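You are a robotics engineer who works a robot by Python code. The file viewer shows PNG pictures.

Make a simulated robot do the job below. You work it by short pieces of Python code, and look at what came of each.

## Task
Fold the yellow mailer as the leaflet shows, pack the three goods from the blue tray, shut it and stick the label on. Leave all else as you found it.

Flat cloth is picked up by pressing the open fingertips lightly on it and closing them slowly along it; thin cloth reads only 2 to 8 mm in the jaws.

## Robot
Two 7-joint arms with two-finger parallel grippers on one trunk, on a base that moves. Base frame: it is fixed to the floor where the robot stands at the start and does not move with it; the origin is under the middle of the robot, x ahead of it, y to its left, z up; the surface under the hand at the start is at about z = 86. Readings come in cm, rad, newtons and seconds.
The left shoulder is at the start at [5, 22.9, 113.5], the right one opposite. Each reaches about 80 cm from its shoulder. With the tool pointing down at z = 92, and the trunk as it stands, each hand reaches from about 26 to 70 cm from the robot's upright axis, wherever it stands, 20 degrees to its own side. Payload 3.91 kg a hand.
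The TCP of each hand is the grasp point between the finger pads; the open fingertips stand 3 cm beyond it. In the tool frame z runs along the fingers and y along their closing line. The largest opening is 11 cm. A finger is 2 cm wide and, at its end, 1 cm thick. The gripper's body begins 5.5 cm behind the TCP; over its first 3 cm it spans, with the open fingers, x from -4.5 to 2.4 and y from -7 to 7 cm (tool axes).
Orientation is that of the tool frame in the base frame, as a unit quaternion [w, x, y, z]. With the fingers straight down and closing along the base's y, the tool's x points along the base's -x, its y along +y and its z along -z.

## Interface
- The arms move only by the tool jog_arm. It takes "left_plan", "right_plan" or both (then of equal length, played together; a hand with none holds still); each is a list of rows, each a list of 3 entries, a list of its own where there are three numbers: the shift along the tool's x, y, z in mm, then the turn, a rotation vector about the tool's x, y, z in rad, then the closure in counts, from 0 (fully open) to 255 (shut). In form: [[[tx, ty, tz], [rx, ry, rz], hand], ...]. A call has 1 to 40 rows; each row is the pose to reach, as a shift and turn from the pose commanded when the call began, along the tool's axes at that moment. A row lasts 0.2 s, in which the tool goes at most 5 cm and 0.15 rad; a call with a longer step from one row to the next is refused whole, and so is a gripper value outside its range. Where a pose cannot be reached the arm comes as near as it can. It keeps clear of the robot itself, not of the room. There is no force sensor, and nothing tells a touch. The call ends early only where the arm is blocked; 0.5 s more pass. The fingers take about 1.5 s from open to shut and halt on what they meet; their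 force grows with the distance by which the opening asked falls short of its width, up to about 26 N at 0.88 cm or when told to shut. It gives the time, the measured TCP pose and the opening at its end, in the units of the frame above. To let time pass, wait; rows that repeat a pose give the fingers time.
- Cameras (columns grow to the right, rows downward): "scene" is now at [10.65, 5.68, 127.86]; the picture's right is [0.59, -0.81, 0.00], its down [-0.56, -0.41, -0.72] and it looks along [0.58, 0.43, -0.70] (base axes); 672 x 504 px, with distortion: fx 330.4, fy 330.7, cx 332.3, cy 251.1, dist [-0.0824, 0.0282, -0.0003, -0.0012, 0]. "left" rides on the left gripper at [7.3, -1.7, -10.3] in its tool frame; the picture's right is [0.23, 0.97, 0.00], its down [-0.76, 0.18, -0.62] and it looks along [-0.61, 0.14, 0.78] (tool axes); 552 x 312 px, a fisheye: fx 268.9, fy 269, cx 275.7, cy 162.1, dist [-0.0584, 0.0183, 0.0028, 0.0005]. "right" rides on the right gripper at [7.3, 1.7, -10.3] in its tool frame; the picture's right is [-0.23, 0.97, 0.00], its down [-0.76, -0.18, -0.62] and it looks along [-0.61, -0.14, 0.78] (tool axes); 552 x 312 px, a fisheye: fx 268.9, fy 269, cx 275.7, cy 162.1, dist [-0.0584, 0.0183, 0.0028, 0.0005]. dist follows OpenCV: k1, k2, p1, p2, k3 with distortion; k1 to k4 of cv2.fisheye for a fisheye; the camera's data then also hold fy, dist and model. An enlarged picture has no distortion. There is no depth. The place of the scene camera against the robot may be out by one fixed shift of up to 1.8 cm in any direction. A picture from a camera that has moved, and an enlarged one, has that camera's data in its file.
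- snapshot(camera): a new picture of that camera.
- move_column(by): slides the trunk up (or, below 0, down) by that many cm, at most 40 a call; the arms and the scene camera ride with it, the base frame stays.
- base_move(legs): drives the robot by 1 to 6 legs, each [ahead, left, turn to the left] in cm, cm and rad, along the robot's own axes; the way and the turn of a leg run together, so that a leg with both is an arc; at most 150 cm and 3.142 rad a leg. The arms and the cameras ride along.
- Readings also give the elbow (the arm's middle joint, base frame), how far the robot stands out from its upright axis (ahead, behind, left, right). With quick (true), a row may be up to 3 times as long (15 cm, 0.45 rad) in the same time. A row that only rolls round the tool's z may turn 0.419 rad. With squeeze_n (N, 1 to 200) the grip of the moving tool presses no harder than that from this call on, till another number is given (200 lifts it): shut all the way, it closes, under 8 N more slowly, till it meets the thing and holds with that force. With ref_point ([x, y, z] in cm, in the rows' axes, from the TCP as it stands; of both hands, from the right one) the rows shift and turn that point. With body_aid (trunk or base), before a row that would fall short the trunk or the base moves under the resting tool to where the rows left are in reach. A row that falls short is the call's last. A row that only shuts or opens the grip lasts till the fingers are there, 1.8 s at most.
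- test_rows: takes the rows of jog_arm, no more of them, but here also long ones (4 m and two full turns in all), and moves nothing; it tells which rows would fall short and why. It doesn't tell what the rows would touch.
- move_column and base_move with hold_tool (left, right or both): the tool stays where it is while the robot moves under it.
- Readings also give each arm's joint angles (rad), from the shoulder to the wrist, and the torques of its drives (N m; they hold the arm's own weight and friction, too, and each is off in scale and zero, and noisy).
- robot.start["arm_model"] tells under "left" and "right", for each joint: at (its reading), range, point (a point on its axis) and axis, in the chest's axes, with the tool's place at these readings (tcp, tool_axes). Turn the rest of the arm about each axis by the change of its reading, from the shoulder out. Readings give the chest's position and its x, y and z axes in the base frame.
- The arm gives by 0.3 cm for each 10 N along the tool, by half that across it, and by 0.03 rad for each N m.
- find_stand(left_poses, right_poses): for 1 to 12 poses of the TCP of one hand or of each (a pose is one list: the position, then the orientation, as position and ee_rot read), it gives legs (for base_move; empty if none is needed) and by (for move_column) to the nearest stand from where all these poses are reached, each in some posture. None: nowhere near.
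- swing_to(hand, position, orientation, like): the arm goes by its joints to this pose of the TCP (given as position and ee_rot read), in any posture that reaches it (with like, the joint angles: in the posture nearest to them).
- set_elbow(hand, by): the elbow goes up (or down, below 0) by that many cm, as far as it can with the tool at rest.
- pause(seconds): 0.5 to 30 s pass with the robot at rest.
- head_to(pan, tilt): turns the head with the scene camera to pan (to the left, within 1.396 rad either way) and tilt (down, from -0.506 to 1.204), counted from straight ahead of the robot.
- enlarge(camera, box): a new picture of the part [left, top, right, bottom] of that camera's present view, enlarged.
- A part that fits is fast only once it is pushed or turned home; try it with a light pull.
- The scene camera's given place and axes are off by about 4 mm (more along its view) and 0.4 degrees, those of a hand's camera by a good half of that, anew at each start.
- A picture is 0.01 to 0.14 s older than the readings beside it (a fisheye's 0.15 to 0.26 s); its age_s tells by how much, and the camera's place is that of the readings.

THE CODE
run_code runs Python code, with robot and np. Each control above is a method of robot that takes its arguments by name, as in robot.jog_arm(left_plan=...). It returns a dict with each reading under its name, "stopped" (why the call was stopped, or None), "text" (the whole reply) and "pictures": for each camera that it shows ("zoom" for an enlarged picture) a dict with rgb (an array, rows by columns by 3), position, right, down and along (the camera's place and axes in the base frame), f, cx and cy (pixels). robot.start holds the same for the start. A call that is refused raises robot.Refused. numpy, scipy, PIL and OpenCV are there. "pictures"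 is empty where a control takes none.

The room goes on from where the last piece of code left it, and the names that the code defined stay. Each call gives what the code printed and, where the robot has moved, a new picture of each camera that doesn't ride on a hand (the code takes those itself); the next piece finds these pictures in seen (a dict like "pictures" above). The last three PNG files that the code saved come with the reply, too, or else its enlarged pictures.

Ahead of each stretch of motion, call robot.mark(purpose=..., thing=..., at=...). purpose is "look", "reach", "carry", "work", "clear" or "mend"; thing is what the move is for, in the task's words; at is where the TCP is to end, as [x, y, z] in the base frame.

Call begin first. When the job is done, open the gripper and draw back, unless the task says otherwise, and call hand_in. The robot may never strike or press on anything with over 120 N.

Request:
begin()

```text
The code runs in /workdir/runs/start0.
time_s: 0.0
left_position: [33.8, 42.24, 106.49]
left_ee_rot: [0.0, 0.001, 1.0, 0.0]
left_width: 11.0
left_joint angles: [0.901, 1.468, -0.45, 1.986, 1.702, -2.011, 0.51]
left_joint torques: [6.71, 6.17, 4.92, -0.24, 0.08, -0.06, 0.04]
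left_elbow: [9.45, 53.65, 112.66]
right_position: [41.43, 4.15, 100.08]
right_ee_rot: [0.0, 0.0, 1.0, -0.001]
right_width: 11.0
right_joint angles: [1.494, 0.113, -1.311, 1.583, -1.646, 1.822, -1.691]
right_joint torques: [16.57, 0.05, 5.23, 0.67, 0.05, -0.41, 0.11]
right_elbow: [35.79, -24.47, 111.61]
trunk travel left (down, up): [-35.5, 14.8]
robot x, y, heading: [0.03, 0.2, 0.007]
stands out: [45.9, 29.5, 59.9, 30.2]
chest position: [-0.05, 0.02, 113.57]
chest axes: [[1.0, 0.0, 0.0], [0.0, 1.0, 0.0], [0.0, 0.0, 1.0]]
head pan, tilt: [0.635, 0.77]
at 0 s; pictures: scene
```

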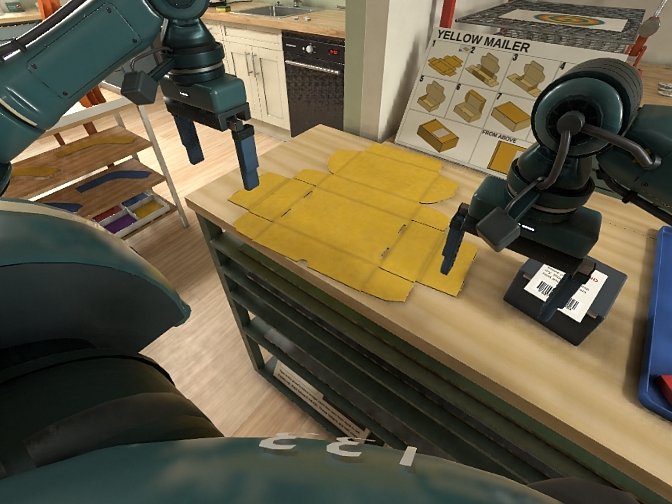

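```python
from PIL import Image
import cv2, json
print(robot.start.keys())
print(robot.start['arm_model'])
def save(p,name):
    Image.fromarray(p['rgb']).save(name)
z=robot.enlarge(camera='scene',box=[390,20,570,180])
print(z.keys()); print(z['text'])
save(z['pictures']['zoom'],'leaf.png')
z=robot.enlarge(camera='scene',box=[215,130,495,320])
save(z['pictures']['zoom'],'mail.png')
print({k:v for k,v in z['pictures']['zoom'].items() if k!='rgb'}, z['pictures']['zoom']['rgb'].shape)
```

```text
dict_keys(['stopped', 'text', 'time_s', 'left_position', 'left_ee_rot', 'left_width', 'left_joint angles', 'left_joint torques', 'left_elbow', 'right_position', 'right_ee_rot', 'right_width', 'right_joint angles', 'right_joint torques', 'right_elbow', 'trunk travel left (down, up)', 'robot x, y, heading', 'stands out', 'chest position', 'chest axes', 'head pan, tilt', 'pictures', 'arm_model'])
{'left': {'at': [0.90111, 1.46852, -0.45082, 1.98549, 1.70117, -2.0101, 0.50981], 'range': [[-1.15192, 2.96706], [-0.40143, 2.56563], [-2.56563, 2.56563], [0.03491, 2.51327], [-2.86234, 2.86234], [-2.00713, 2.00713], [-3.00197, 3.00197]], 'point': [[5.0, 16.46, 0.0], [5.0, 22.9, 0.0], [5.74, 32.15, -0.59], [9.28, 53.65, -1.09], [17.73, 51.19, 3.23], [33.85, 42.19, 11.9], [33.85, 42.19, 6.4]], 'axis': [[0.0, -1.0, 0.0], [0.6207, 0.0, 0.784], [-0.0801, -0.9948, 0.0634], [0.4316, -0.0919, -0.8974], [-0.7901, 0.4416, -0.4252], [-0.4878, -0.873, -0.0003], [-0.0001, -0.0002, 1.0]], 'slides': [False, False, False, False, False, False, False], 'tcp': [33.85, 42.19, -7.1], 'tool_axes': [[-1.0, -0.0002, -0.0001], [-0.0002, 1.0, 0.0002], [0.0001, 0.0002, -1.0]]}, 'right': {'at': [1.494, 0.11327, -1.31039, 1.58319, -1.64637, 1.82282, -1.69122], 'range': [[-1.15192, 2.96706], [-0.40143, 2.56563], [-2.56563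, 2.56563], [0.03491, 2.51327], [-2.86234, 2.86234], [-2.00713, 2.00713], [-3.00197, 3.00197]], 'point': [[5.0, -16.46, 0.0], [5.0, -22.9, 0.0], [14.21, -23.95, -0.71], [35.97, -24.48, -1.87], [39.07, -15.46, 0.38], [41.44, 4.16, 5.46], [41.44, 4.16, -0.04]], 'axis': [[0.0, -1.0, 0.0], [-0.0768, 0.0, -0.997], [0.9907, -0.1131, -0.0763], [0.0452, -0.2559, 0.9656], [0.1164, 0.9614, 0.2493], [-0.9928, 0.1202, 0.0001], [-0.0001, 0.0, -1.0]], 'slides': [False, False, False, False, False, False, False], 'tcp': [41.44, 4.16, -13.54], 'tool_axes': [[-1.0, 0.0001, 0.0001], [0.0001, 1.0, 0.0], [-0.0001, 0.0, -1.0]]}}
dict_keys(['stopped', 'text', '2.91 times; it has an f, cx and cy of its own', 'pictures'])
2.91 times; it has an f, cx and cy of its own
{'position': array([ 10.65,   5.68, 127.86]), 'right': array([ 0.593 , -0.8052,  0.    ]), 'down': array([-0.5605, -0.4128, -0.7179]), 'along': array([ 0.578 ,  0.4257, -0.6961]), 'f': 772.8, 'cx': 279.3, 'cy': 315.9, 'age_s': 0.07} (506, 672, 3)
at 0 s; pictures: leaf.png, mail.png
```

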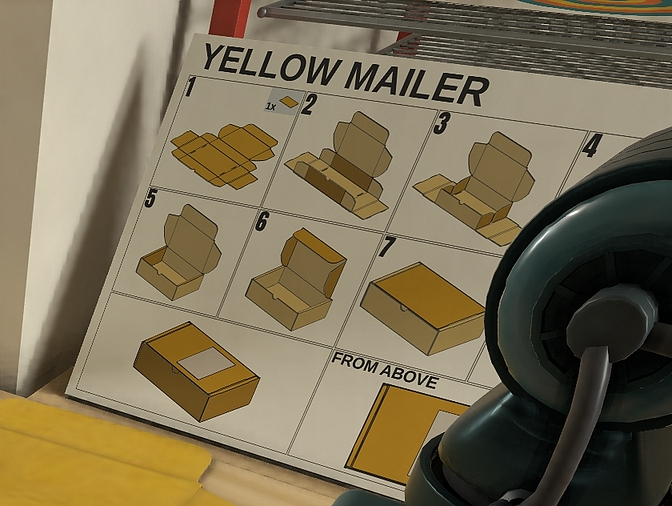

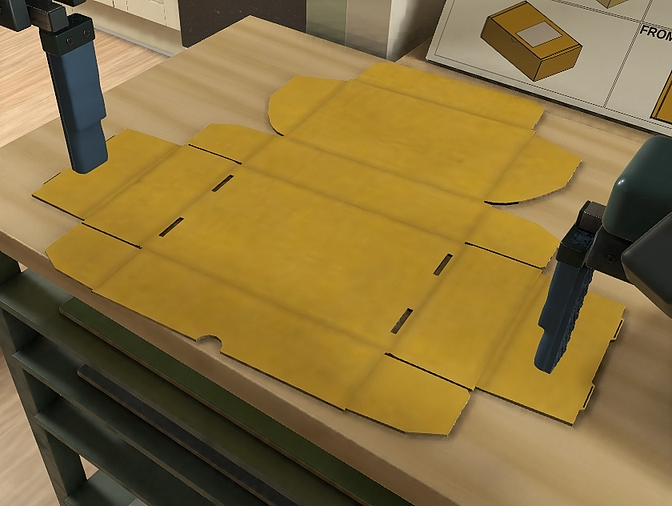

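```python
z=robot.enlarge(camera='scene',box=[420,40,520,110]); save(z['pictures']['zoom'],'l1.png')
for c in ['left','right']:
    s=robot.snapshot(camera=c); save(s['pictures'][c],c+'.png'); print(s['text'], {k:v for k,v in s['pictures'][c].items() if k!='rgb'})
```

```text
taken {'position': array([ 26.54,  40.45, 116.67]), 'right': array([-0.2272,  0.9738,  0.0016]), 'down': array([0.7626, 0.177 , 0.6221]), 'along': array([ 0.6056,  0.1426, -0.7829]), 'f': 268.9, 'cx': 275.7, 'cy': 162.1, 'fy': 269.0, 'dist': array([-0.0584,  0.0183,  0.0028,  0.0005]), 'model': 'fisheye', 'age_s': 0.161}
taken {'position': array([ 34.12,   5.88, 110.24]), 'right': array([2.277e-01, 9.737e-01, 8.000e-04]), 'down': array([ 0.7621, -0.1787,  0.6224]), 'along': array([ 0.6062, -0.1411, -0.7827]), 'f': 268.9, 'cx': 275.7, 'cy': 162.1, 'fy': 269.0, 'dist': array([-0.0584,  0.0183,  0.0028,  0.0005]), 'model': 'fisheye', 'age_s': 0.23}
at 0 s; pictures: l1.png, left.png, right.png
```

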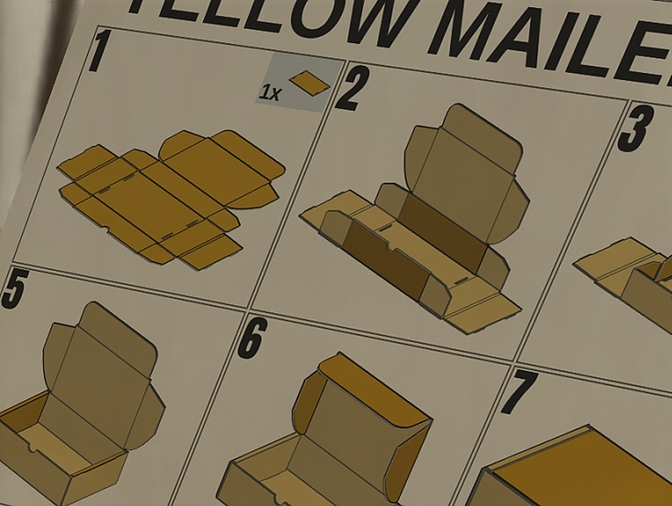

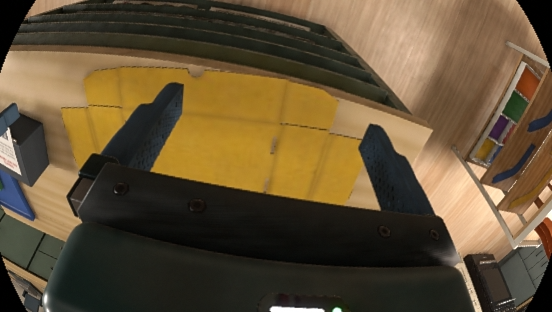

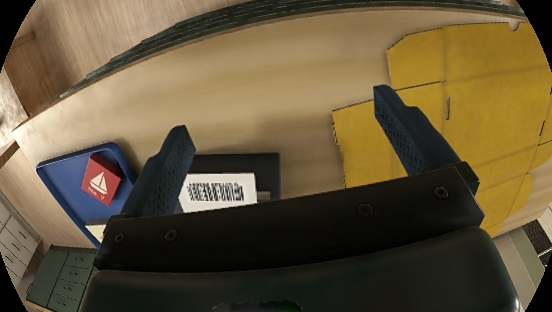

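```python
S0=robot.start['pictures']['scene']
print({k:v for k,v in S0.items() if k!='rgb'})
Z={}
def zoom(box,name,cam='scene'):
    z=robot.enlarge(camera=cam,box=list(box)); p=z['pictures']['zoom']; save(p,name+'.png'); Z[name]=p; return p
zoom([215,130,495,320],'mail')
zoom([215,150,345,270],'mailL')
zoom([350,190,490,310],'mailR')
zoom([320,130,470,230],'mailB')
robot.mark(purpose='look',thing='blue tray and label',at=[41.4,4.2,100.1])
r=robot.head_to(pan=-0.3,tilt=0.75)
print(r['text'])
```

```text
{'position': array([ 10.65,   5.68, 127.86]), 'right': array([ 0.593 , -0.8052,  0.    ]), 'down': array([-0.5605, -0.4128, -0.7179]), 'along': array([ 0.578 ,  0.4257, -0.6961]), 'f': 330.4, 'cx': 332.3, 'cy': 251.1, 'fy': 330.7, 'dist': array([-0.0824,  0.0282, -0.0003, -0.0012,  0.    ]), 'model': 'radial', 'age_s': 0.07}
time_s: 1.6
left_position: [33.8, 42.24, 106.49]
left_ee_rot: [0.0, 0.001, 1.0, 0.0]
left_width: 11.0
left_joint angles: [0.901, 1.468, -0.45, 1.986, 1.702, -2.011, 0.51]
left_joint torques: [6.58, 6.25, 4.94, -0.16, 0.06, -0.04, 0.03]
left_elbow: [9.45, 53.65, 112.66]
right_position: [41.43, 4.15, 100.08]
right_ee_rot: [0.0, 0.0, 1.0, -0.001]
right_width: 11.0
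right_joint angles: [1.494, 0.113, -1.311, 1.583, -1.646, 1.822, -1.691]
right_joint torques: [16.41, 0.26, 5.13, 0.78, 0.08, -0.39, 0.1]
right_elbow: [35.79, -24.47, 111.61]
trunk travel left (down, up): [-35.5, 14.8]
robot x, y, heading: [0.03, 0.2, 0.007]
stands out: [45.9, 29.5, 59.9, 30.2]
chest position: [-0.05, 0.02, 113.57]
chest axes: [[1.0, 0.0, 0.0], [0.0, 1.0, 0.0], [0.0, 0.0, 1.0]]
head pan, tilt: [-0.298, 0.749]
at 2 s; pictures: scene, mailL.png, mailR.png, mailB.png
```

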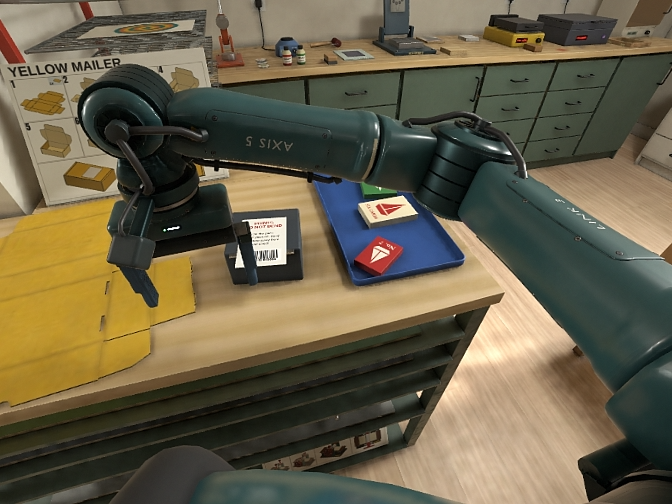

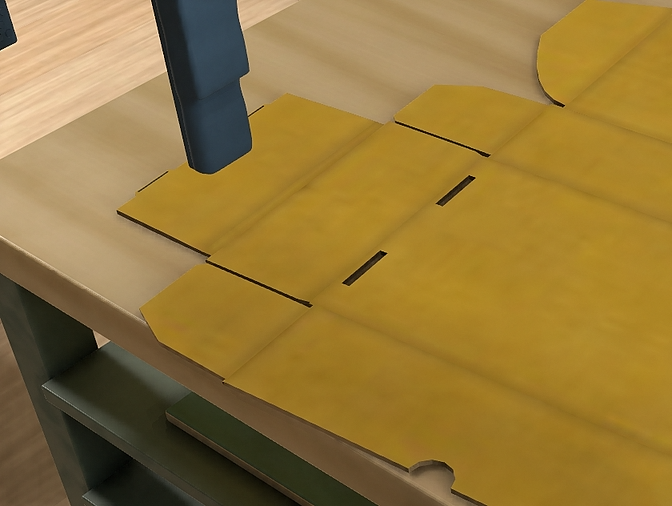

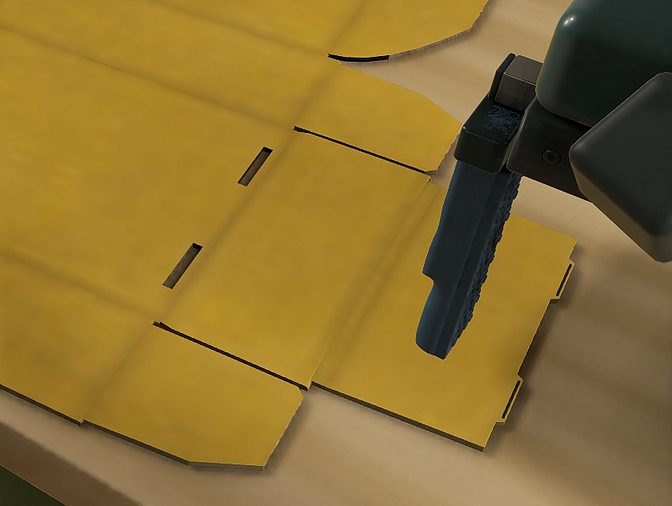

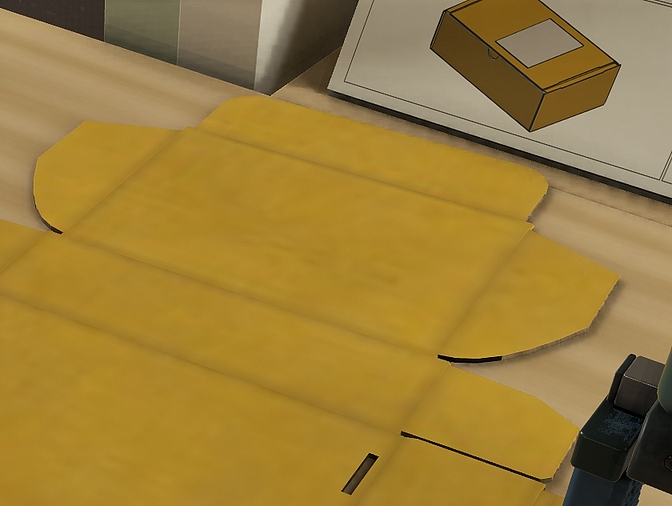

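```python
S1=seen['scene']
zoom([210,195,320,295],'lab')
zoom([310,165,475,295],'tray')
zoom([0,50,225,215],'leaf2')
def ray(p,u,v):
    if p.get('model')=='radial':
        K=np.array([[p['f'],0,p['cx']],[0,p['fy'],p['cy']],[0,0,1]])
        x,y=cv2.undistortPoints(np.array([[[u,v]]],float),K,np.array(p['dist'],float))[0,0]
    elif p.get('model')=='fisheye':
        K=np.array([[p['f'],0,p['cx']],[0,p['fy'],p['cy']],[0,0,1]])
        x,y=cv2.fisheye.undistortPoints(np.array([[[u,v]]],float),K,np.array(p['dist'],float))[0,0]
    else:
        x=(u-p['cx'])/p['f']; y=(v-p['cy'])/p['f']
    d=x*np.array(p['right'])+y*np.array(p['down'])+np.array(p['along'])
    return np.array(p['position'],float), d/np.linalg.norm(d)
def onz(p,u,v,z):
    o,d=ray(p,u,v); return o+d*(z-o[2])/d[2]
def proj(p,P):
    P=np.atleast_2d(np.array(P,float))-np.array(p['position'])
    c=np.stack([P@p['right'],P@p['down'],P@p['along']],1)
    if p.get('model')=='radial':
        K=np.array([[p['f'],0,p['cx']],[0,p['fy'],p['cy']],[0,0,1]])
        return cv2.projectPoints(c,np.zeros(3),np.zeros(3),K,np.array(p['dist'],float))[0][:,0]
    if p.get('model')=='fisheye':
        K=np.array([[p['f'],0,p['cx']],[0,p['fy'],p['cy']],[0,0,1]])
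        return cv2.fisheye.projectPoints(c[None],np.zeros(3),np.zeros(3),K,np.array(p['dist'],float))[0][0]
    return np.stack([p['cx']+p['f']*c[:,0]/c[:,2],p['cy']+p['f']*c[:,1]/c[:,2]],1)
def tri(*obs):
    A=np.zeros((3,3));b=np.zeros(3);R=[]
    for p,u,v in obs:
        o,d=ray(p,u,v);M=np.eye(3)-np.outer(d,d);A+=M;b+=M@o;R.append((o,M))
    X=np.linalg.solve(A,b)
    return X,[float(np.linalg.norm(M@(X-o))) for o,M in R]
def ortho(p,x0,x1,y0,y1,z,s=12,name=None,grid=5):
    xs=np.arange(x1,x0,-1/s); ys=np.arange(y1,y0,-1/s)
    X,Y=np.meshgrid(xs,ys,indexing='ij')
    P=np.stack([X.ravel(),Y.ravel(),np.full(X.size,z)],1)
    uv=proj(p,P).reshape(X.shape+(2,)).astype(np.float32)
    im=cv2.remap(np.ascontiguousarray(p['rgb']),uv[...,0],uv[...,1],cv2.INTER_CUBIC)
    if grid:
        for x in np.arange(np.ceil(x0/grid)*grid,x1,grid):
            r=int(round((x1-x)*s)); cv2.line(im,(0,r),(12,r),(255,255,255),1); cv2.putText(im,'%g'%x,(14,r+4),0,0.4,(255,255,255),1)
            for y in np.arange(np.ceil(y0/grid)*grid,y1,grid):
                c=int(round((y1-y)*s)); cv2.drawMarker(im,(c,r),(0,0,255),cv2.MARKER_CROSS,5,1)
        for y in np.arange(np.ceil(y0/grid)*grid,y1,grid):
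            c=int(round((y1-y)*s)); cv2.putText(im,'%g'%y,(c-8,12),0,0.4,(255,255,255),1)
    if name: Image.fromarray(im).save(name+'.png')
    return im
```

```text
at 2 s; pictures: lab.png, tray.png, leaf2.png
```

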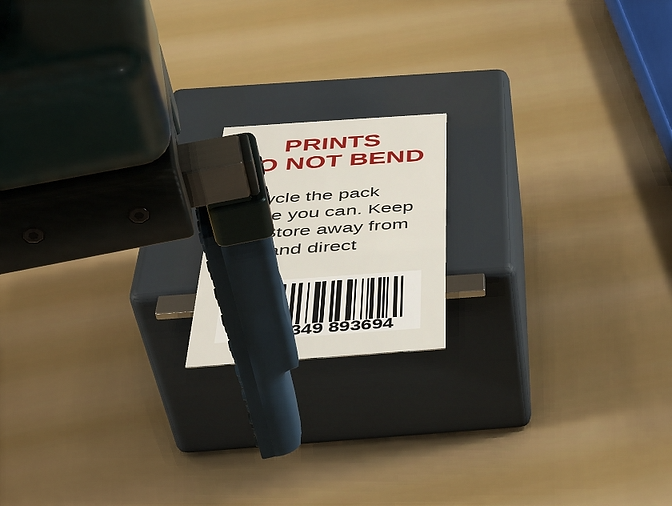

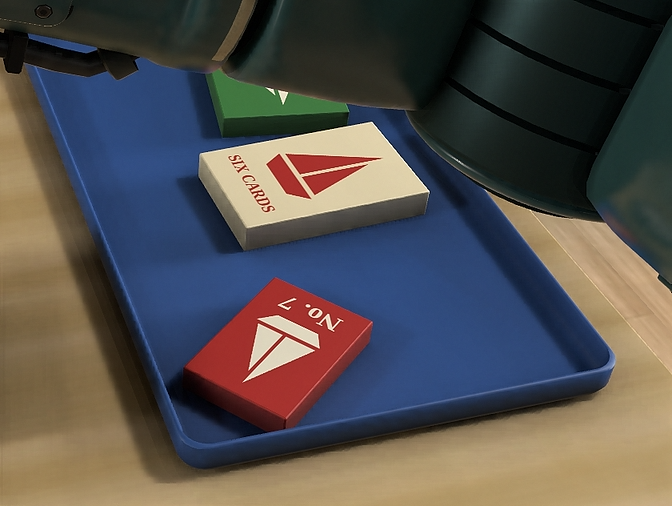

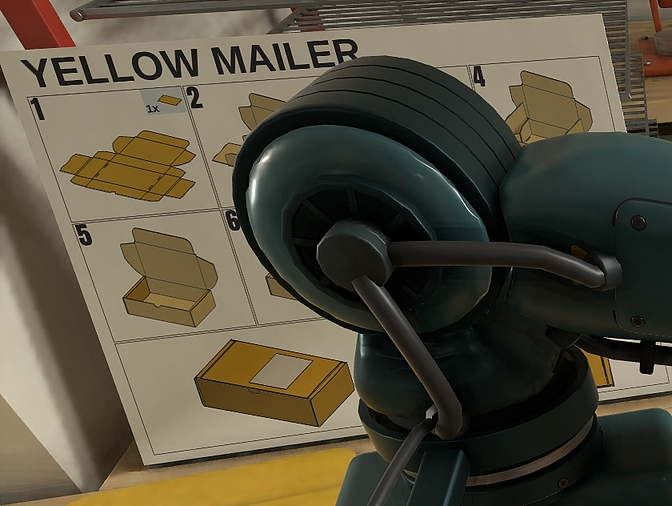

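```python
ortho(Z['mail'],25,80,0,65,86.3,s=15,name='o1')
HL=robot.snapshot(camera='left')['pictures']['left']; HR=robot.snapshot(camera='right')['pictures']['right']
ortho(HR,25,80,-30,45,86.3,s=12,name='o2')
ortho(HL,25,80,0,65,86.3,s=15,name='o3');
```

```text
at 2 s; pictures: o1.png, o2.png, o3.png
```

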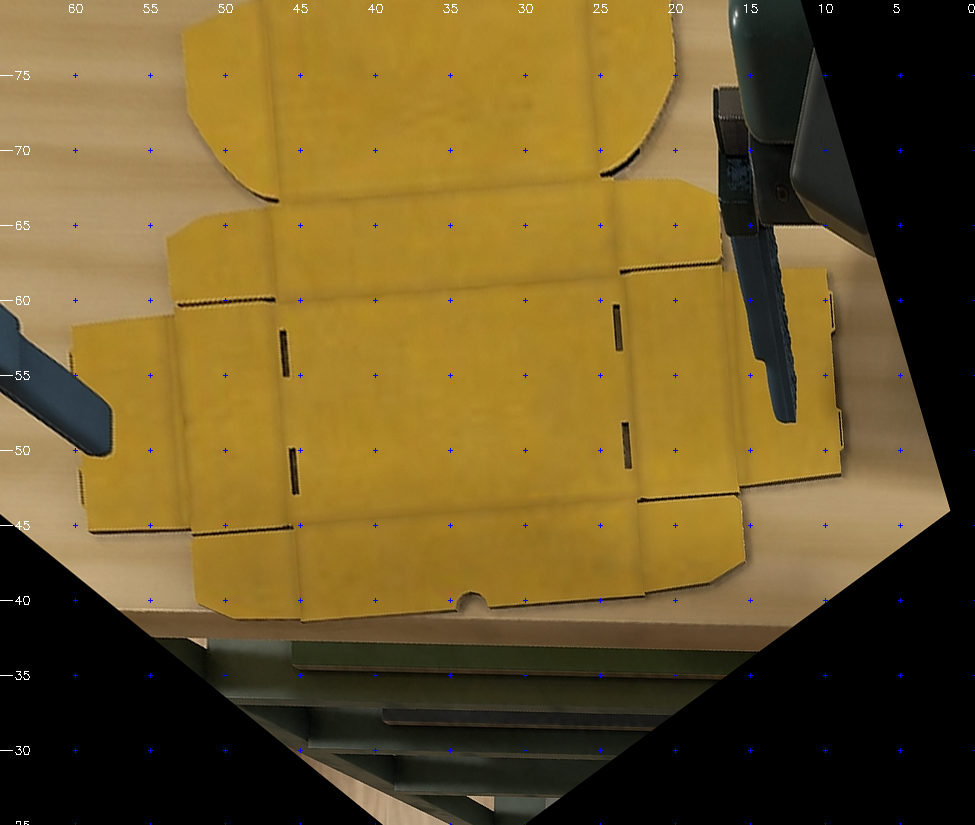

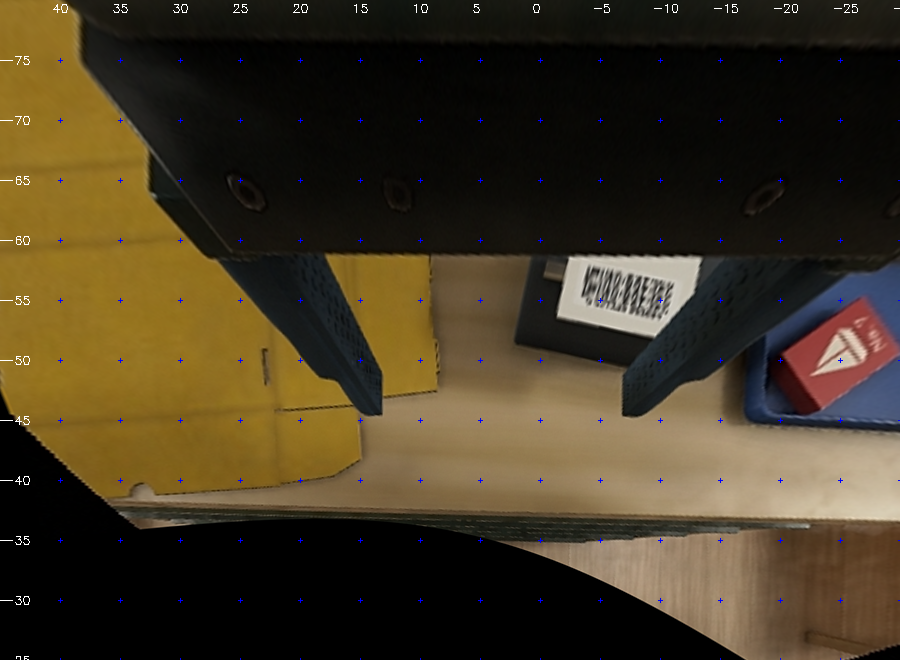

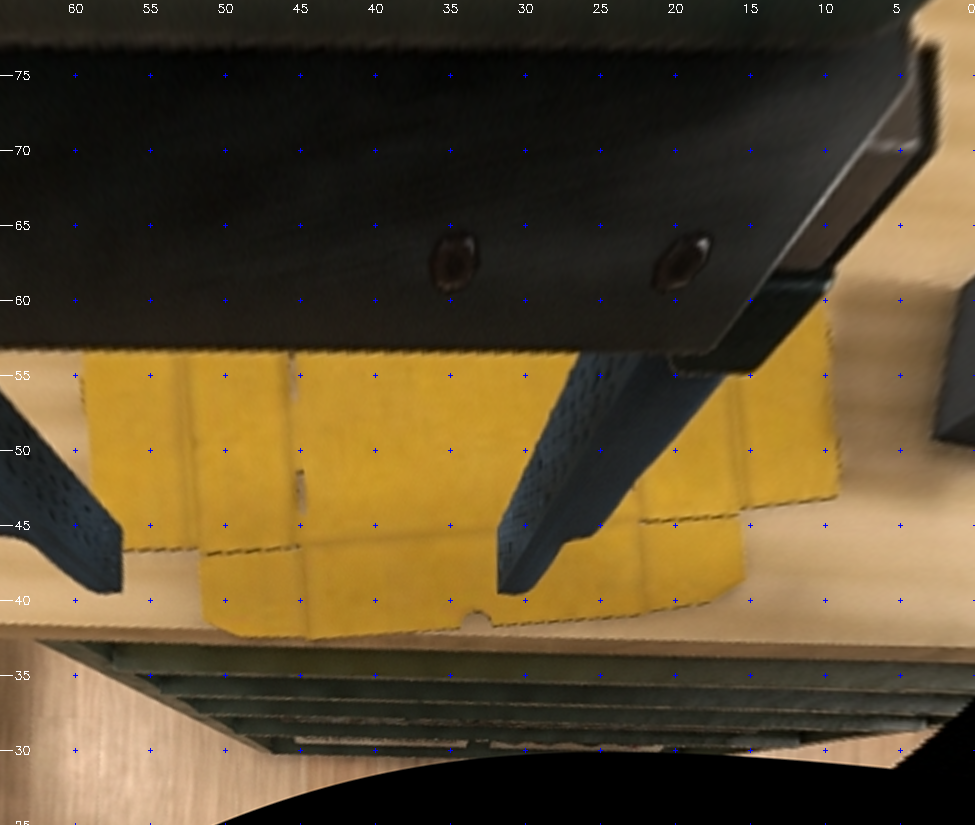

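```python
zoom([325,10,552,200],'hr1','right')
zoom([50,55,230,185],'hl1','left')
zoom([220,55,400,210],'hl2','left');
```

```text
at 2 s; pictures: hr1.png, hl1.png, hl2.png
```

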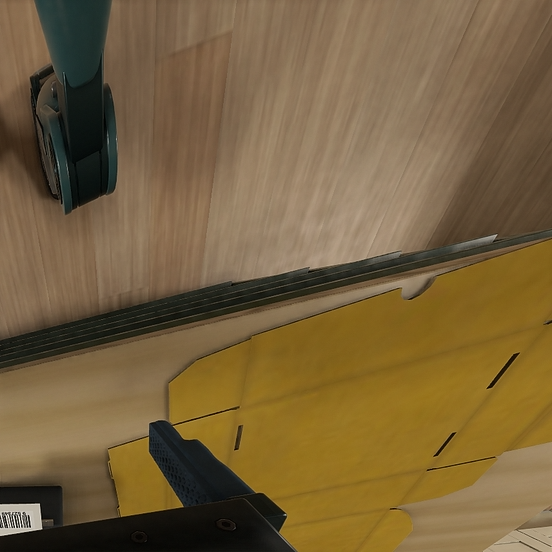

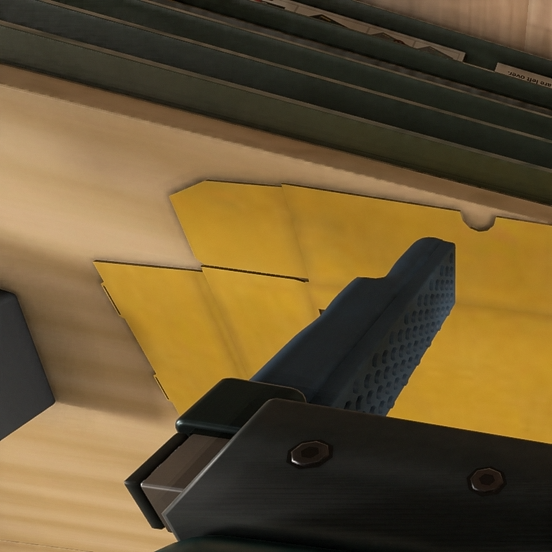

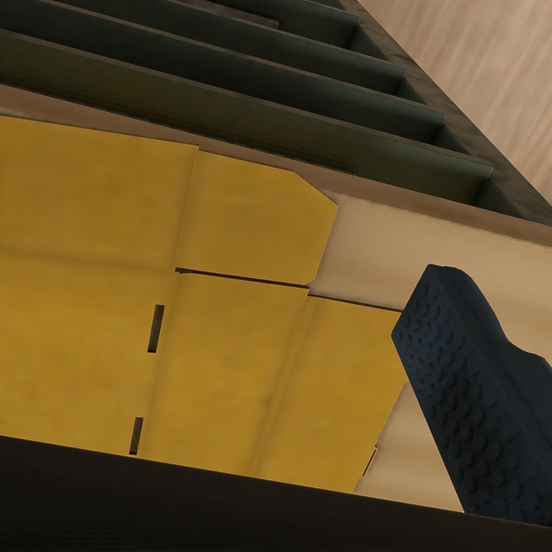

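```python
from scipy.optimize import least_squares
from scipy.spatial.transform import Rotation as Rot
F={'A':[('mailR',265,466),('hl1',169,195),('hr1',168,383)],
'B':[('mailR',190,462),('hl1',205,180),('hr1',197,360)],
'C':[('mailR',485,446),('hl1',94,261),('hr1',107,448)],
'D':[('mailR',156,323),('hl1',307,280),('hr1',239,408)],
'E':[('mailL',365,268),('hl2',156,328),('hr1',503,371)],
'F':[('mailL',456,190),('hl2',136,436),('hr1',445,444)],
'G':[('mailR',182,265),('hr1',238,437)],
'H':[('mailL',311,304),('hl2',177,270),('hr1',546,322)],
'I':[('mailL',140,309),('hl2',338,206)],
'J':[('mailL',160,343),('hl2',293,170)],
'K':[('mailL',223,380),('hl2',199,145)],
'L':[('mailR',80,422),('hl1',281,184),('hr1',251,335)],
'M':[('mailL',489,155),('hr1',428,470)],
'N':[('mailL',206,261),('hl2',309,287)]}
def adj(p,t,w):
    q=dict(p); R=Rot.from_rotvec(w).as_matrix()
    q['position']=np.array(p['position'])+t
    for k in('right','down','along'): q[k]=R@np.array(p[k])
    return q
keys=list(F)
def cams(x):
    return {n:adj(Z[n],*{'m':(x[0:3],x[3:6]),'hl':(x[6:9],x[9:12]),'hr':(x[12:15],x[15:18])}['m' if n[0]=='m' else n[:2]]) for n in ['mailR','mailL','hl1','hl2','hr1']}
def res(x):
    C=cams(x); r=[]
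    for i,k in enumerate(keys):
        for n,u,v in F[k]:
            r+=list((proj(C[n],x[18+3*i:21+3*i])[0]-[u,v])/1.2)
    r+=list(x[0:3]/1.2)+list(x[3:6]/0.005)+list(x[6:9]/0.15)+list(x[9:12]/0.004)+list(x[12:15]/0.15)+list(x[15:18]/0.004)
    return np.array(r)
x0=np.concatenate([np.zeros(18)]+[onz(Z[F[k][0][0]],*F[k][0][1:],86.3) for k in keys])
sol=least_squares(res,x0); np.set_printoptions(precision=3,suppress=True,linewidth=150)
print(sol.x[:18].reshape(6,3), np.sqrt(np.mean(sol.fun**2)))
for i,k in enumerate(keys): print(k,sol.x[18+3*i:21+3*i])
CS=sol.x[:6].copy()
ortho(adj(Z['mail'],CS[:3],CS[3:6]),32,92,3,65,86.2,s=15,name='o1');
```

```text
[[-0.833 -0.515 -0.219]
 [ 0.004  0.002  0.   ]
 [ 0.057 -0.015  0.102]
 [-0.002 -0.004  0.   ]
 [-0.044  0.023 -0.098]
 [-0.004  0.002  0.001]] 0.3808835266101316
A [41.762 14.934 86.055]
B [40.295 17.331 86.035]
C [47.575  8.589 86.028]
D [45.755 22.071 86.058]
E [47.627 45.029 86.164]
F [55.389 45.601 86.218]
G [49.397 22.92  86.037]
H [44.02  45.258 86.12 ]
I [39.056 51.724 86.006]
J [37.934 49.122 85.935]
K [37.738 44.694 86.103]
L [39.45  21.721 86.055]
M [59.035 46.247 86.24 ]
N [43.515 51.953 86.016]
at 2 s; pictures: o1.png
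```

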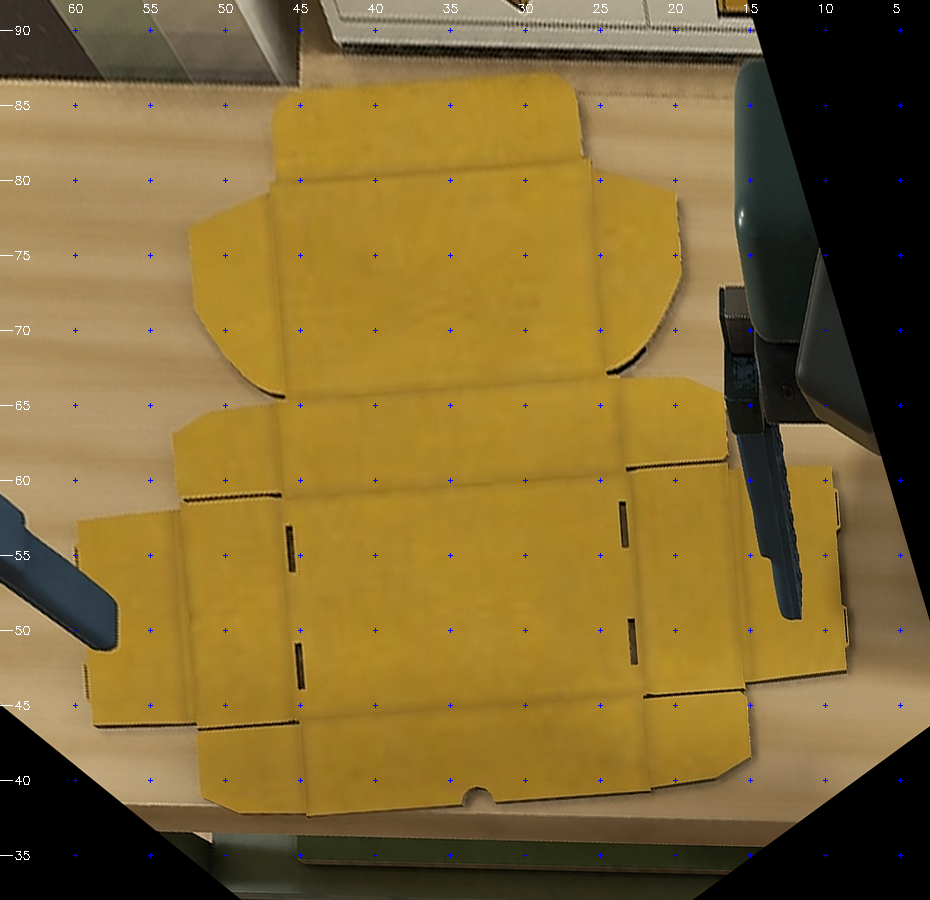

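```python
def sc(p):  # corrected scene camera
    return adj(p,CS[:3],CS[3:6])
print('caster',onz(Z['hr1'],85,212,3),onz(Z['hr1'],115,150,5))
print('rack leg',onz(sc(S0),190,228,0),'table leg',onz(sc(S0),258,370,0), onz(sc(S1),410,442,0))
print('table corners',onz(sc(S0),186,197,85.9),onz(sc(S0),321,124,85.9),onz(sc(S1),503,291,85.9))
AM=robot.start['arm_model']
def fk(hand,q,full=False):
    m=AM[hand]; R=np.eye(3); t=np.zeros(3); pts=[];axs=[]
    for i in range(7):
        a=np.array(m['axis'][i]);a=a/np.linalg.norm(a);p=np.array(m['point'][i])
        pts.append(R@p+t);axs.append(R@a)
        Ri=Rot.from_rotvec(a*(q[i]-m['at'][i])).as_matrix()
        t=t+R@(p-Ri@p); R=R@Ri
    P=R@np.array(m['tcp'])+t; Rt=R@np.array(m['tool_axes']).T
    return (P,Rt,np.array(pts),np.array(axs)) if full else (P,Rt)
for h in AM:
    p=np.array(AM[h]['point']); print(h,np.linalg.norm(p[3]-p[1]),np.linalg.norm(p[5]-p[3]))
print(onz(sc(Z['lab']),187,367,92),onz(sc(Z['lab']),178,450,85.9),onz(sc(Z['lab']),530,425,85.9))
import inspect
print([m for m in dir(robot) if not m.startswith('_')])
t=robot.test_rows(right_plan=[[[0,0,0],[0,0,-1.57],0]]); print(t)
```

```text
caster [13.321 19.166  3.   ] [ 4.91  28.404  5.   ]
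rack leg [ 80.681 165.764   0.   ] table leg [41.312 66.858  0.   ] [ 38.571 -40.385   0.   ]
table corners [39.084 67.58  85.9  ] [87.427 66.887 85.9  ] [ 36.35  -40.872  85.9  ]
left 31.065559708461716 30.062544802461417
right 31.066609084352926 30.064919757085665
[48.823  0.645 92.   ] [51.343  1.956 85.9  ] [48.934 -9.599 85.9  ]
['Refused', 'start']
{'stopped': None, 'text': 'right hand would fall short: row 1 (row 1: joint 7 at its end (1 is at the shoulder); short by 0.2 cm and 0.244 rad; another posture of the arm reaches the last pose; with body_aid the robot looks for a place from which the rows are in reach)', 'right hand would fall short': 'row 1 (row 1: joint 7 at its end (1 is at the shoulder); short by 0.2 cm and 0.244 rad; another posture of the arm reaches the last pose; with body_aid the robot looks for a place from which the rows are in reach)', 'pictures': {}}
at 2 s; pictures: scene
```

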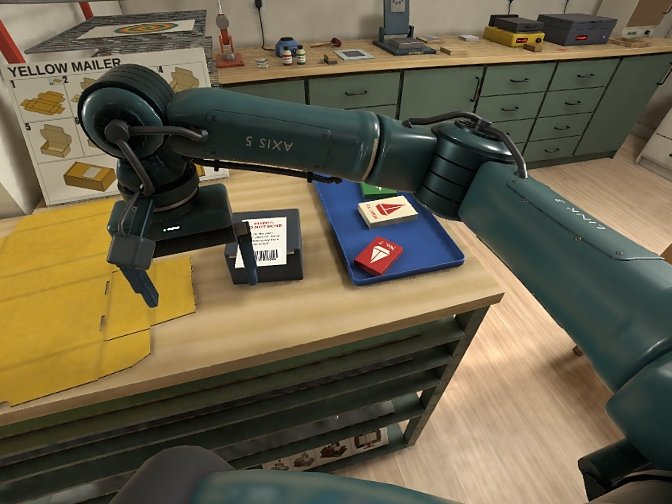

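```python
robot.mark(purpose='reach',thing='yellow mailer',at=[45.4,37.2,100.1])
r=robot.base_move(legs=[[4,33,0]])
print(r['text'])
r=robot.head_to(pan=0.0,tilt=0.75)
print({k:v for k,v in robot.snapshot(camera='scene')['pictures']['scene'].items() if k!='rgb'})
```

```text
time_s: 5.3
left_position: [37.61, 75.23, 106.36]
left_ee_rot: [0.0, -0.003, 1.0, 0.0]
left_width: 11.0
left_joint angles: [0.901, 1.468, -0.45, 1.986, 1.702, -2.011, 0.51]
left_joint torques: [6.72, 6.17, 4.94, -0.12, 0.06, -0.04, 0.03]
left_elbow: [13.08, 86.41, 112.56]
right_position: [45.29, 37.18, 100.07]
right_ee_rot: [0.0, -0.002, 1.0, 0.0]
right_width: 11.0
right_joint angles: [1.494, 0.113, -1.311, 1.583, -1.646, 1.822, -1.691]
right_joint torques: [16.28, -0.12, 4.85, 0.77, 0.04, -0.38, 0.08]
right_elbow: [40.11, 8.7, 111.53]
trunk travel left (down, up): [-35.5, 14.8]
robot x, y, heading: [4.08, 32.78, 0.006]
stands out: [45.9, 29.5, 59.9, 30.2]
chest position: [3.93, 32.74, 113.56]
chest axes: [[1.0, 0.0047, -0.0001], [-0.0047, 1.0, -0.0002], [0.0001, 0.0002, 1.0]]
head pan, tilt: [-0.298, 0.749]
{'position': array([ 16.57,  32.89, 128.06]), 'right': array([ 0.005, -1.   ,  0.   ]), 'down': array([-0.681, -0.003, -0.732]), 'along': array([ 0.732,  0.003, -0.681]), 'f': 330.4, 'cx': 332.3, 'cy': 251.1, 'fy': 330.7, 'dist': array([-0.082,  0.028, -0.   , -0.001,  0.   ]), 'model': 'radial', 'age_s': 0.085}
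at 7 s; pictures: scene
```

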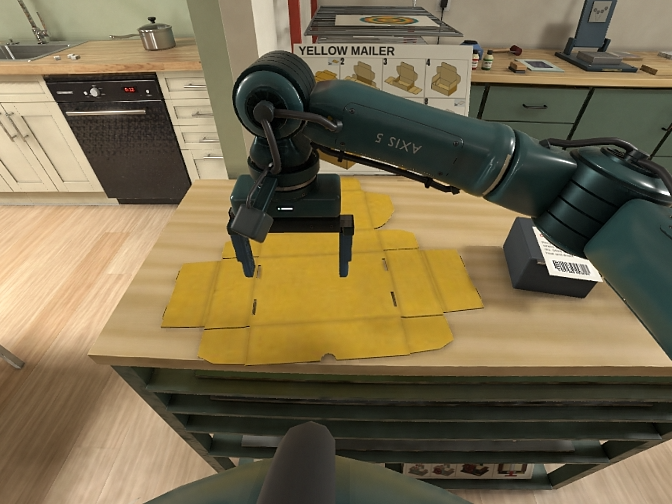

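```python
zoom([365,45,477,129],'leaf3')
zoom([150,230,320,370],'m2L')
zoom([330,225,500,365],'m2R');
```

```text
at 7 s; pictures: leaf3.png, m2L.png, m2R.png
```

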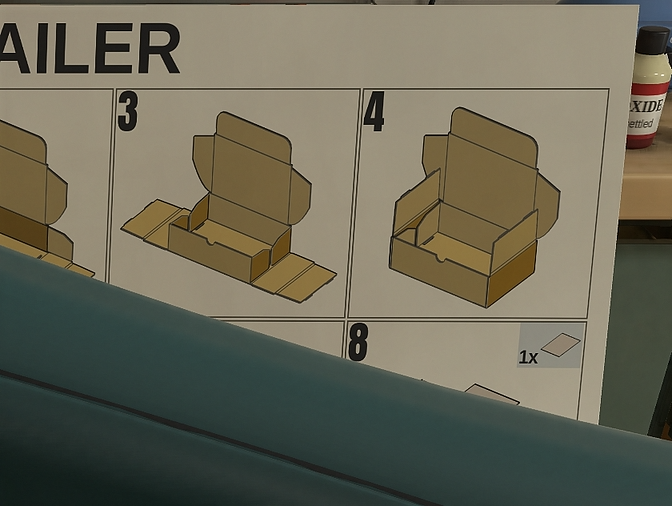

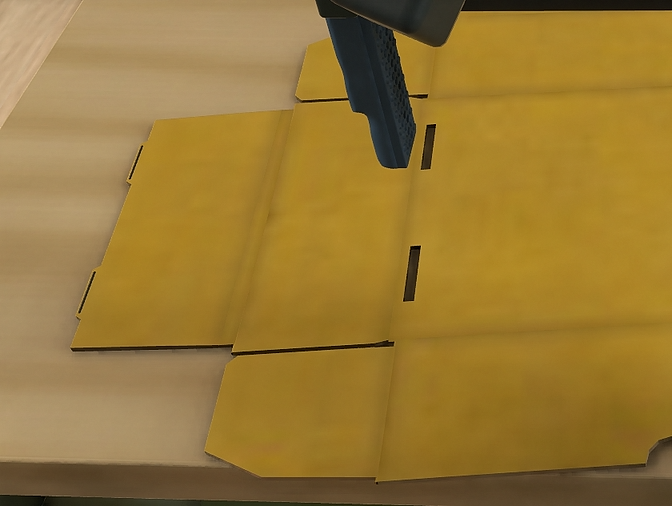

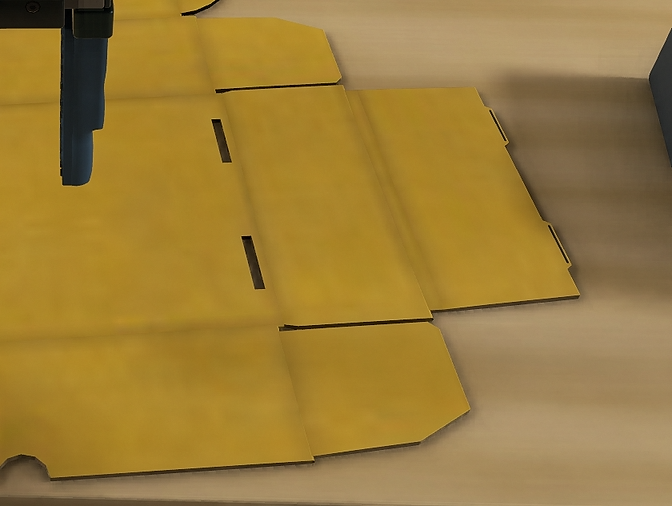

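```python
zoom([110,0,290,170],'hr2','right')
zoom([290,10,470,190],'hr3','right')
zoom([20,40,200,200],'hl3','left');
```

```text
at 7 s; pictures: hr2.png, hr3.png, hl3.png
```

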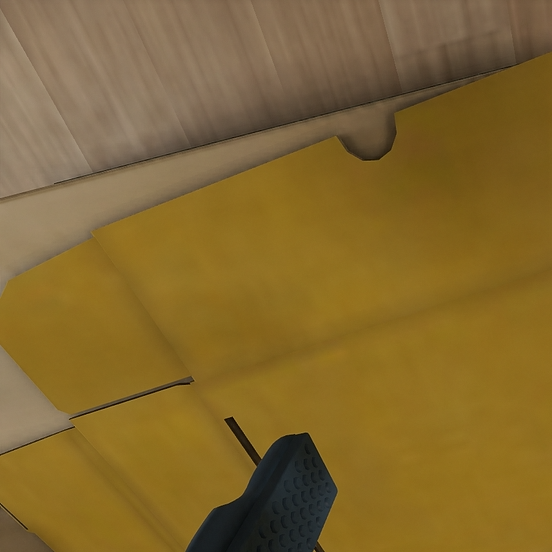

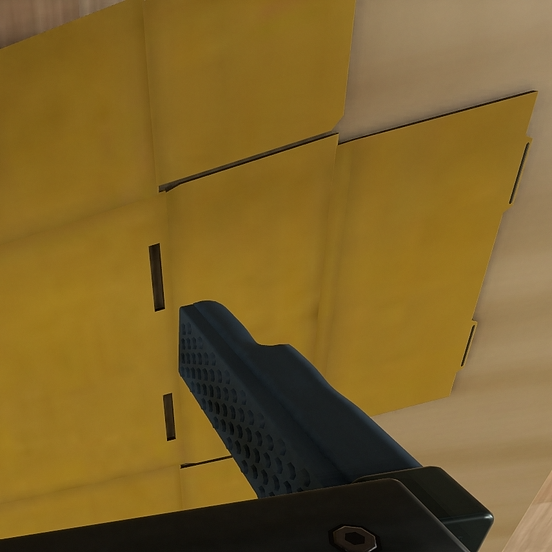

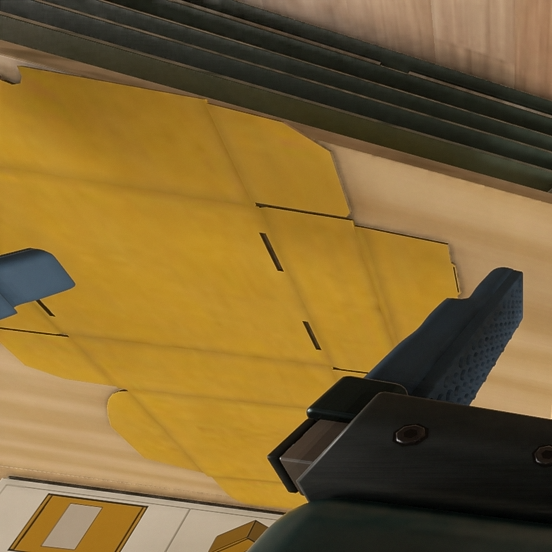

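```python
def q2R(q): return Rot.from_quat([q[1],q[2],q[3],q[0]]).as_matrix()
def R2q(R):
    q=Rot.from_matrix(R).as_quat(); return [q[3],q[0],q[1],q[2]]
ST=r
T0={h:(np.array(robot.start[h+'_position']),q2R(robot.start[h+'_ee_rot'])) for h in('left','right')}
T1={h:(np.array(r[h+'_position']),q2R(r[h+'_ee_rot'])) for h in('left','right')}
print(T1)
def tip(T,x,y,z=3.0): return T[0]+T[1]@np.array([x,y,z])
for n,T,y in [('hr3',T1['right'],5.5),('hr2',T1['right'],-5.5),('hl2',T0['left'],5.5),('hl3',T1['left'],5.5),('hl1',T0['left'],-5.5)]:
    print(n,proj(Z[n],[tip(T,1,y),tip(T,-1,y)]).round(0).tolist())
for n,T,y in [('m2L',T1['right'],1),('m2R',T1['right'],-1),('mailR',T0['right'],1),('lab',T0['right'],-1),('mailL',T0['left'],-1)]:
    print(n,proj(sc(Z[n]),[tip(T,1,5.5*y),tip(T,1,6.5*y),tip(T,-1,5.5*y),tip(T,-1,6.5*y)]).round(0).tolist())
zoom([235,255,270,285],'f1'); zoom([330,255,365,285],'f2')
def crop(p,box,s=4):
    return cv2.resize(p['rgb'][box[1]:box[3],box[0]:box[2]],None,fx=s,fy=s,interpolation=cv2.INTER_CUBIC)
a=np.hstack([crop(Z['m2L'],[340,90,440,190]),crop(Z['m2R'],[30,110,130,210]),crop(Z['mailR'],[390,280,490,380])])
Image.fromarray(np.clip(a.astype(float)*1.6,0,255).astype(np.uint8)).save('tips.png')
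```

```text
{'left': (array([ 37.61,  75.22, 106.37]), array([[-1.   , -0.006,  0.   ],
       [-0.006,  1.   ,  0.   ],
       [-0.   ,  0.   , -1.   ]])), 'right': (array([ 45.29,  37.18, 100.08]), array([[-1.   , -0.004,  0.   ],
       [-0.004,  1.   ,  0.   ],
       [-0.   ,  0.   , -1.   ]]))}
hr3 [[172.0, 310.0], [171.0, 377.0]]
hr2 [[304.0, 435.0], [335.0, 496.0]]
hl2 [[429.0, 272.0], [389.0, 347.0]]
hl3 [[805.0, 337.0], [784.0, 376.0]]
hl1 [[454.0, 250.0], [454.0, 312.0]]
m2L [[410.0, 158.0], [382.0, 158.0], [419.0, 119.0], [392.0, 119.0]]
m2R [[63.0, 175.0], [91.0, 175.0], [62.0, 136.0], [89.0, 136.0]]
mailR [[457.0, 354.0], [425.0, 340.0], [482.0, 315.0], [451.0, 302.0]]
lab [[257.0, 440.0], [297.0, 431.0], [248.0, 384.0], [287.0, 376.0]]
mailL [[189.0, 158.0], [211.0, 168.0], [235.0, 130.0], [257.0, 140.0]]
at 7 s; pictures: f1.png, f2.png, tips.png
```

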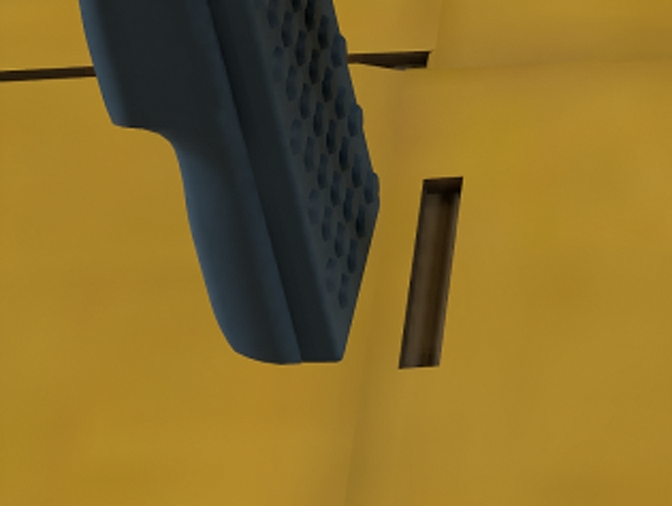

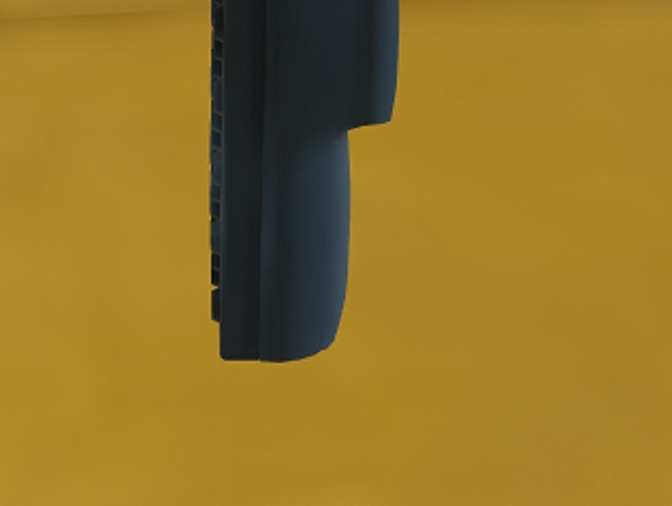

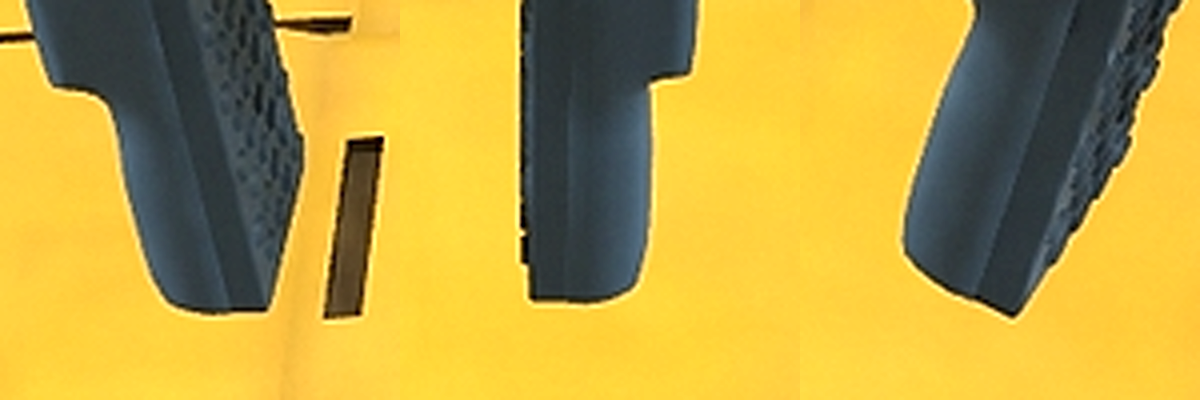

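```python
G={k:list(v) for k,v in F.items()}
def add(n,d):
    for k,(u,v) in d.items(): G.setdefault(k,[]).append((n,u,v))
add('m2L',dict(E=(412,274),F=(428,146),H=(393,343),N=(232,352),I=(205,452),J=(261,477),K=(377,481),M=(428,97),O=(71,348),P=(155,120)))
add('m2R',dict(G=(253,262),Q=(221,141),D=(280,328),A=(470,409),B=(421,443),L=(314,460),C=(579,295),R=(216,91),S=(475,88),T=(49,477)))
add('hr2',dict(D=(192,379),L=(90,232),T=(337,136),U=(396,112)))
add('hr3',dict(E=(156,277),F=(169,417),H=(160,188),N=(338,134),O=(537,92),M=(182,466),P=(449,396)))
add('hl3',dict(E=(272,252),F=(312,335),H=(256,205),N=(352,219),O=(449,244),M=(334,369),K=(207,99),I=(331,152),U=(20,68),R=(69,336)))
add('mailL',dict(O=(117,211),P=(288,93))); add('mailR',dict(Q=(255,166),R=(295,128),S=(577,240)))
tips=[('m2L','right',1,1,1,407,168),('m2L','right',1,-1,1,415.5,125),('m2R','right',1,1,-1,62.5,185),('mailR','right',0,1,1,443.5,359),
('hr3','right',1,1,1,180,306),('hr3','right',1,-1,1,179,370),('hr2','right',1,1,-1,306,433),('hr2','right',1,-1,-1,337,487),
('hl2','left',0,1,1,430,265),('hl2','left',0,-1,1,391,333),('hl1','left',0,1,-1,455,243),('hl1','left',0,-1,-1,456,303),('hl3','left',1,1,-1,522,273),('hl3','left',1,-1,-1,523,320)]
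SC1=robot.snapshot(camera='scene')['pictures']['scene']
def camR(p): return np.array([p['right'],p['down'],p['along']]).T
view={'mailR':('s',0),'mailL':('s',0),'m2L':('s',1),'m2R':('s',1),'hl1':('left',0),'hl2':('left',0),'hl3':('left',1),'hr1':('right',0),'hr2':('right',1),'hr3':('right',1)}
keys=list(G)
# params: scene shift(3), scene mount t(3), w(3), left t,w, right t,w, stand1 t(3), yaw, tip half width, y, z, per view rot noise
def mk(x,n):
    c,s=view[n]; p=Z[n]
    if c=='s':
        R=camR(S0 if s==0 else SC1); t=x[0:3]+R@x[3:6]; w=R@x[6:9]
    else:
        R=(T0,T1)[s][c][1]; o=9 if c=='left' else 15; t=R@x[o:o+3]; w=R@x[o+3:o+6]
    j=['s','left','right'].index(c)*2+s
    return adj(p,t,w+x[28+3*j:31+3*j])
def st(x,s,P):
    if s==0: return P
    c=np.array([4,33,0]); return c+Rot.from_rotvec([0,0,x[24]]).apply(P-c)+x[21:24]
def res(x):
    C={n:mk(x,n) for n in view}; r=[]
    for i,k in enumerate(keys):
        for n,u,v in G[k]:
            r+=list((proj(C[n],st(x,view[n][1],x[46+3*i:49+3*i]))[0]-[u,v])/1.2)
    for n,h,s,sx,sy,u,v in tips:
        r+=list((proj(C[n],tip((T0,T1)[s][h],sx*(1+x[25]),sy*(5.55+x[26]),3+x[27]))[0]-[u,v])/(2.0 if n[0]=='m' else 1.5))
    r+=list(x[0:3]/1.0)+list(x[3:6]/0.25)+list(x[6:9]/0.004)+list(x[9:12]/0.15)+list(x[12:15]/0.003)+list(x[15:18]/0.15)+list(x[18:21]/0.003)
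    r+=list(x[21:24]/[0.2,0.2,0.08])+[x[24]/0.003]+list(x[25:28]/[0.08,0.05,0.05])+list(x[28:46]/0.0012)
    return np.array(r)
x0=np.concatenate([np.zeros(46)]+[onz(sc(Z[G[k][0][0]]),*G[k][0][1:],86.1) for k in keys])
sol=least_squares(res,x0); X=sol.x
print(X[:24].reshape(-1,3),X[24:28],np.sqrt(np.mean(sol.fun**2)), np.abs(sol.fun).max())
PT={k:st(X,1,X[46+3*i:49+3*i]) for i,k in enumerate(keys)}
for k in keys: print(k,PT[k])
```

```text
[[-0.645 -0.678  0.136]
 [ 0.022  0.075 -0.091]
 [-0.001 -0.005  0.001]
 [-0.006  0.072 -0.236]
 [ 0.004 -0.006  0.   ]
 [-0.126 -0.104  0.001]
 [ 0.004  0.001 -0.002]
 [ 0.02  -0.057 -0.025]] [ 0.001 -0.05   0.015  0.026] 0.5306120651251042 2.0809050337956734
A [41.955 14.719 86.133]
B [40.454 17.108 86.104]
C [47.767  8.348 86.159]
D [45.965 21.914 86.091]
E [47.804 44.99  86.129]
F [55.613 45.585 86.205]
G [49.5   22.687 86.227]
H [44.16  45.187 86.092]
I [39.139 51.685 86.005]
J [38.081 49.149 85.891]
K [37.89  44.641 86.018]
L [39.636 21.521 86.115]
M [59.343 46.333 86.103]
N [43.674 51.931 86.042]
O [43.912 58.945 85.988]
P [57.668 60.086 85.97 ]
Q [57.333 23.294 86.209]
R [61.136 23.123 86.123]
S [61.276  9.381 86.23 ]
T [38.85  32.02  86.143]
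U [38.679 34.244 86.086]
at 7 s; pictures: none, as the robot has not moved
```

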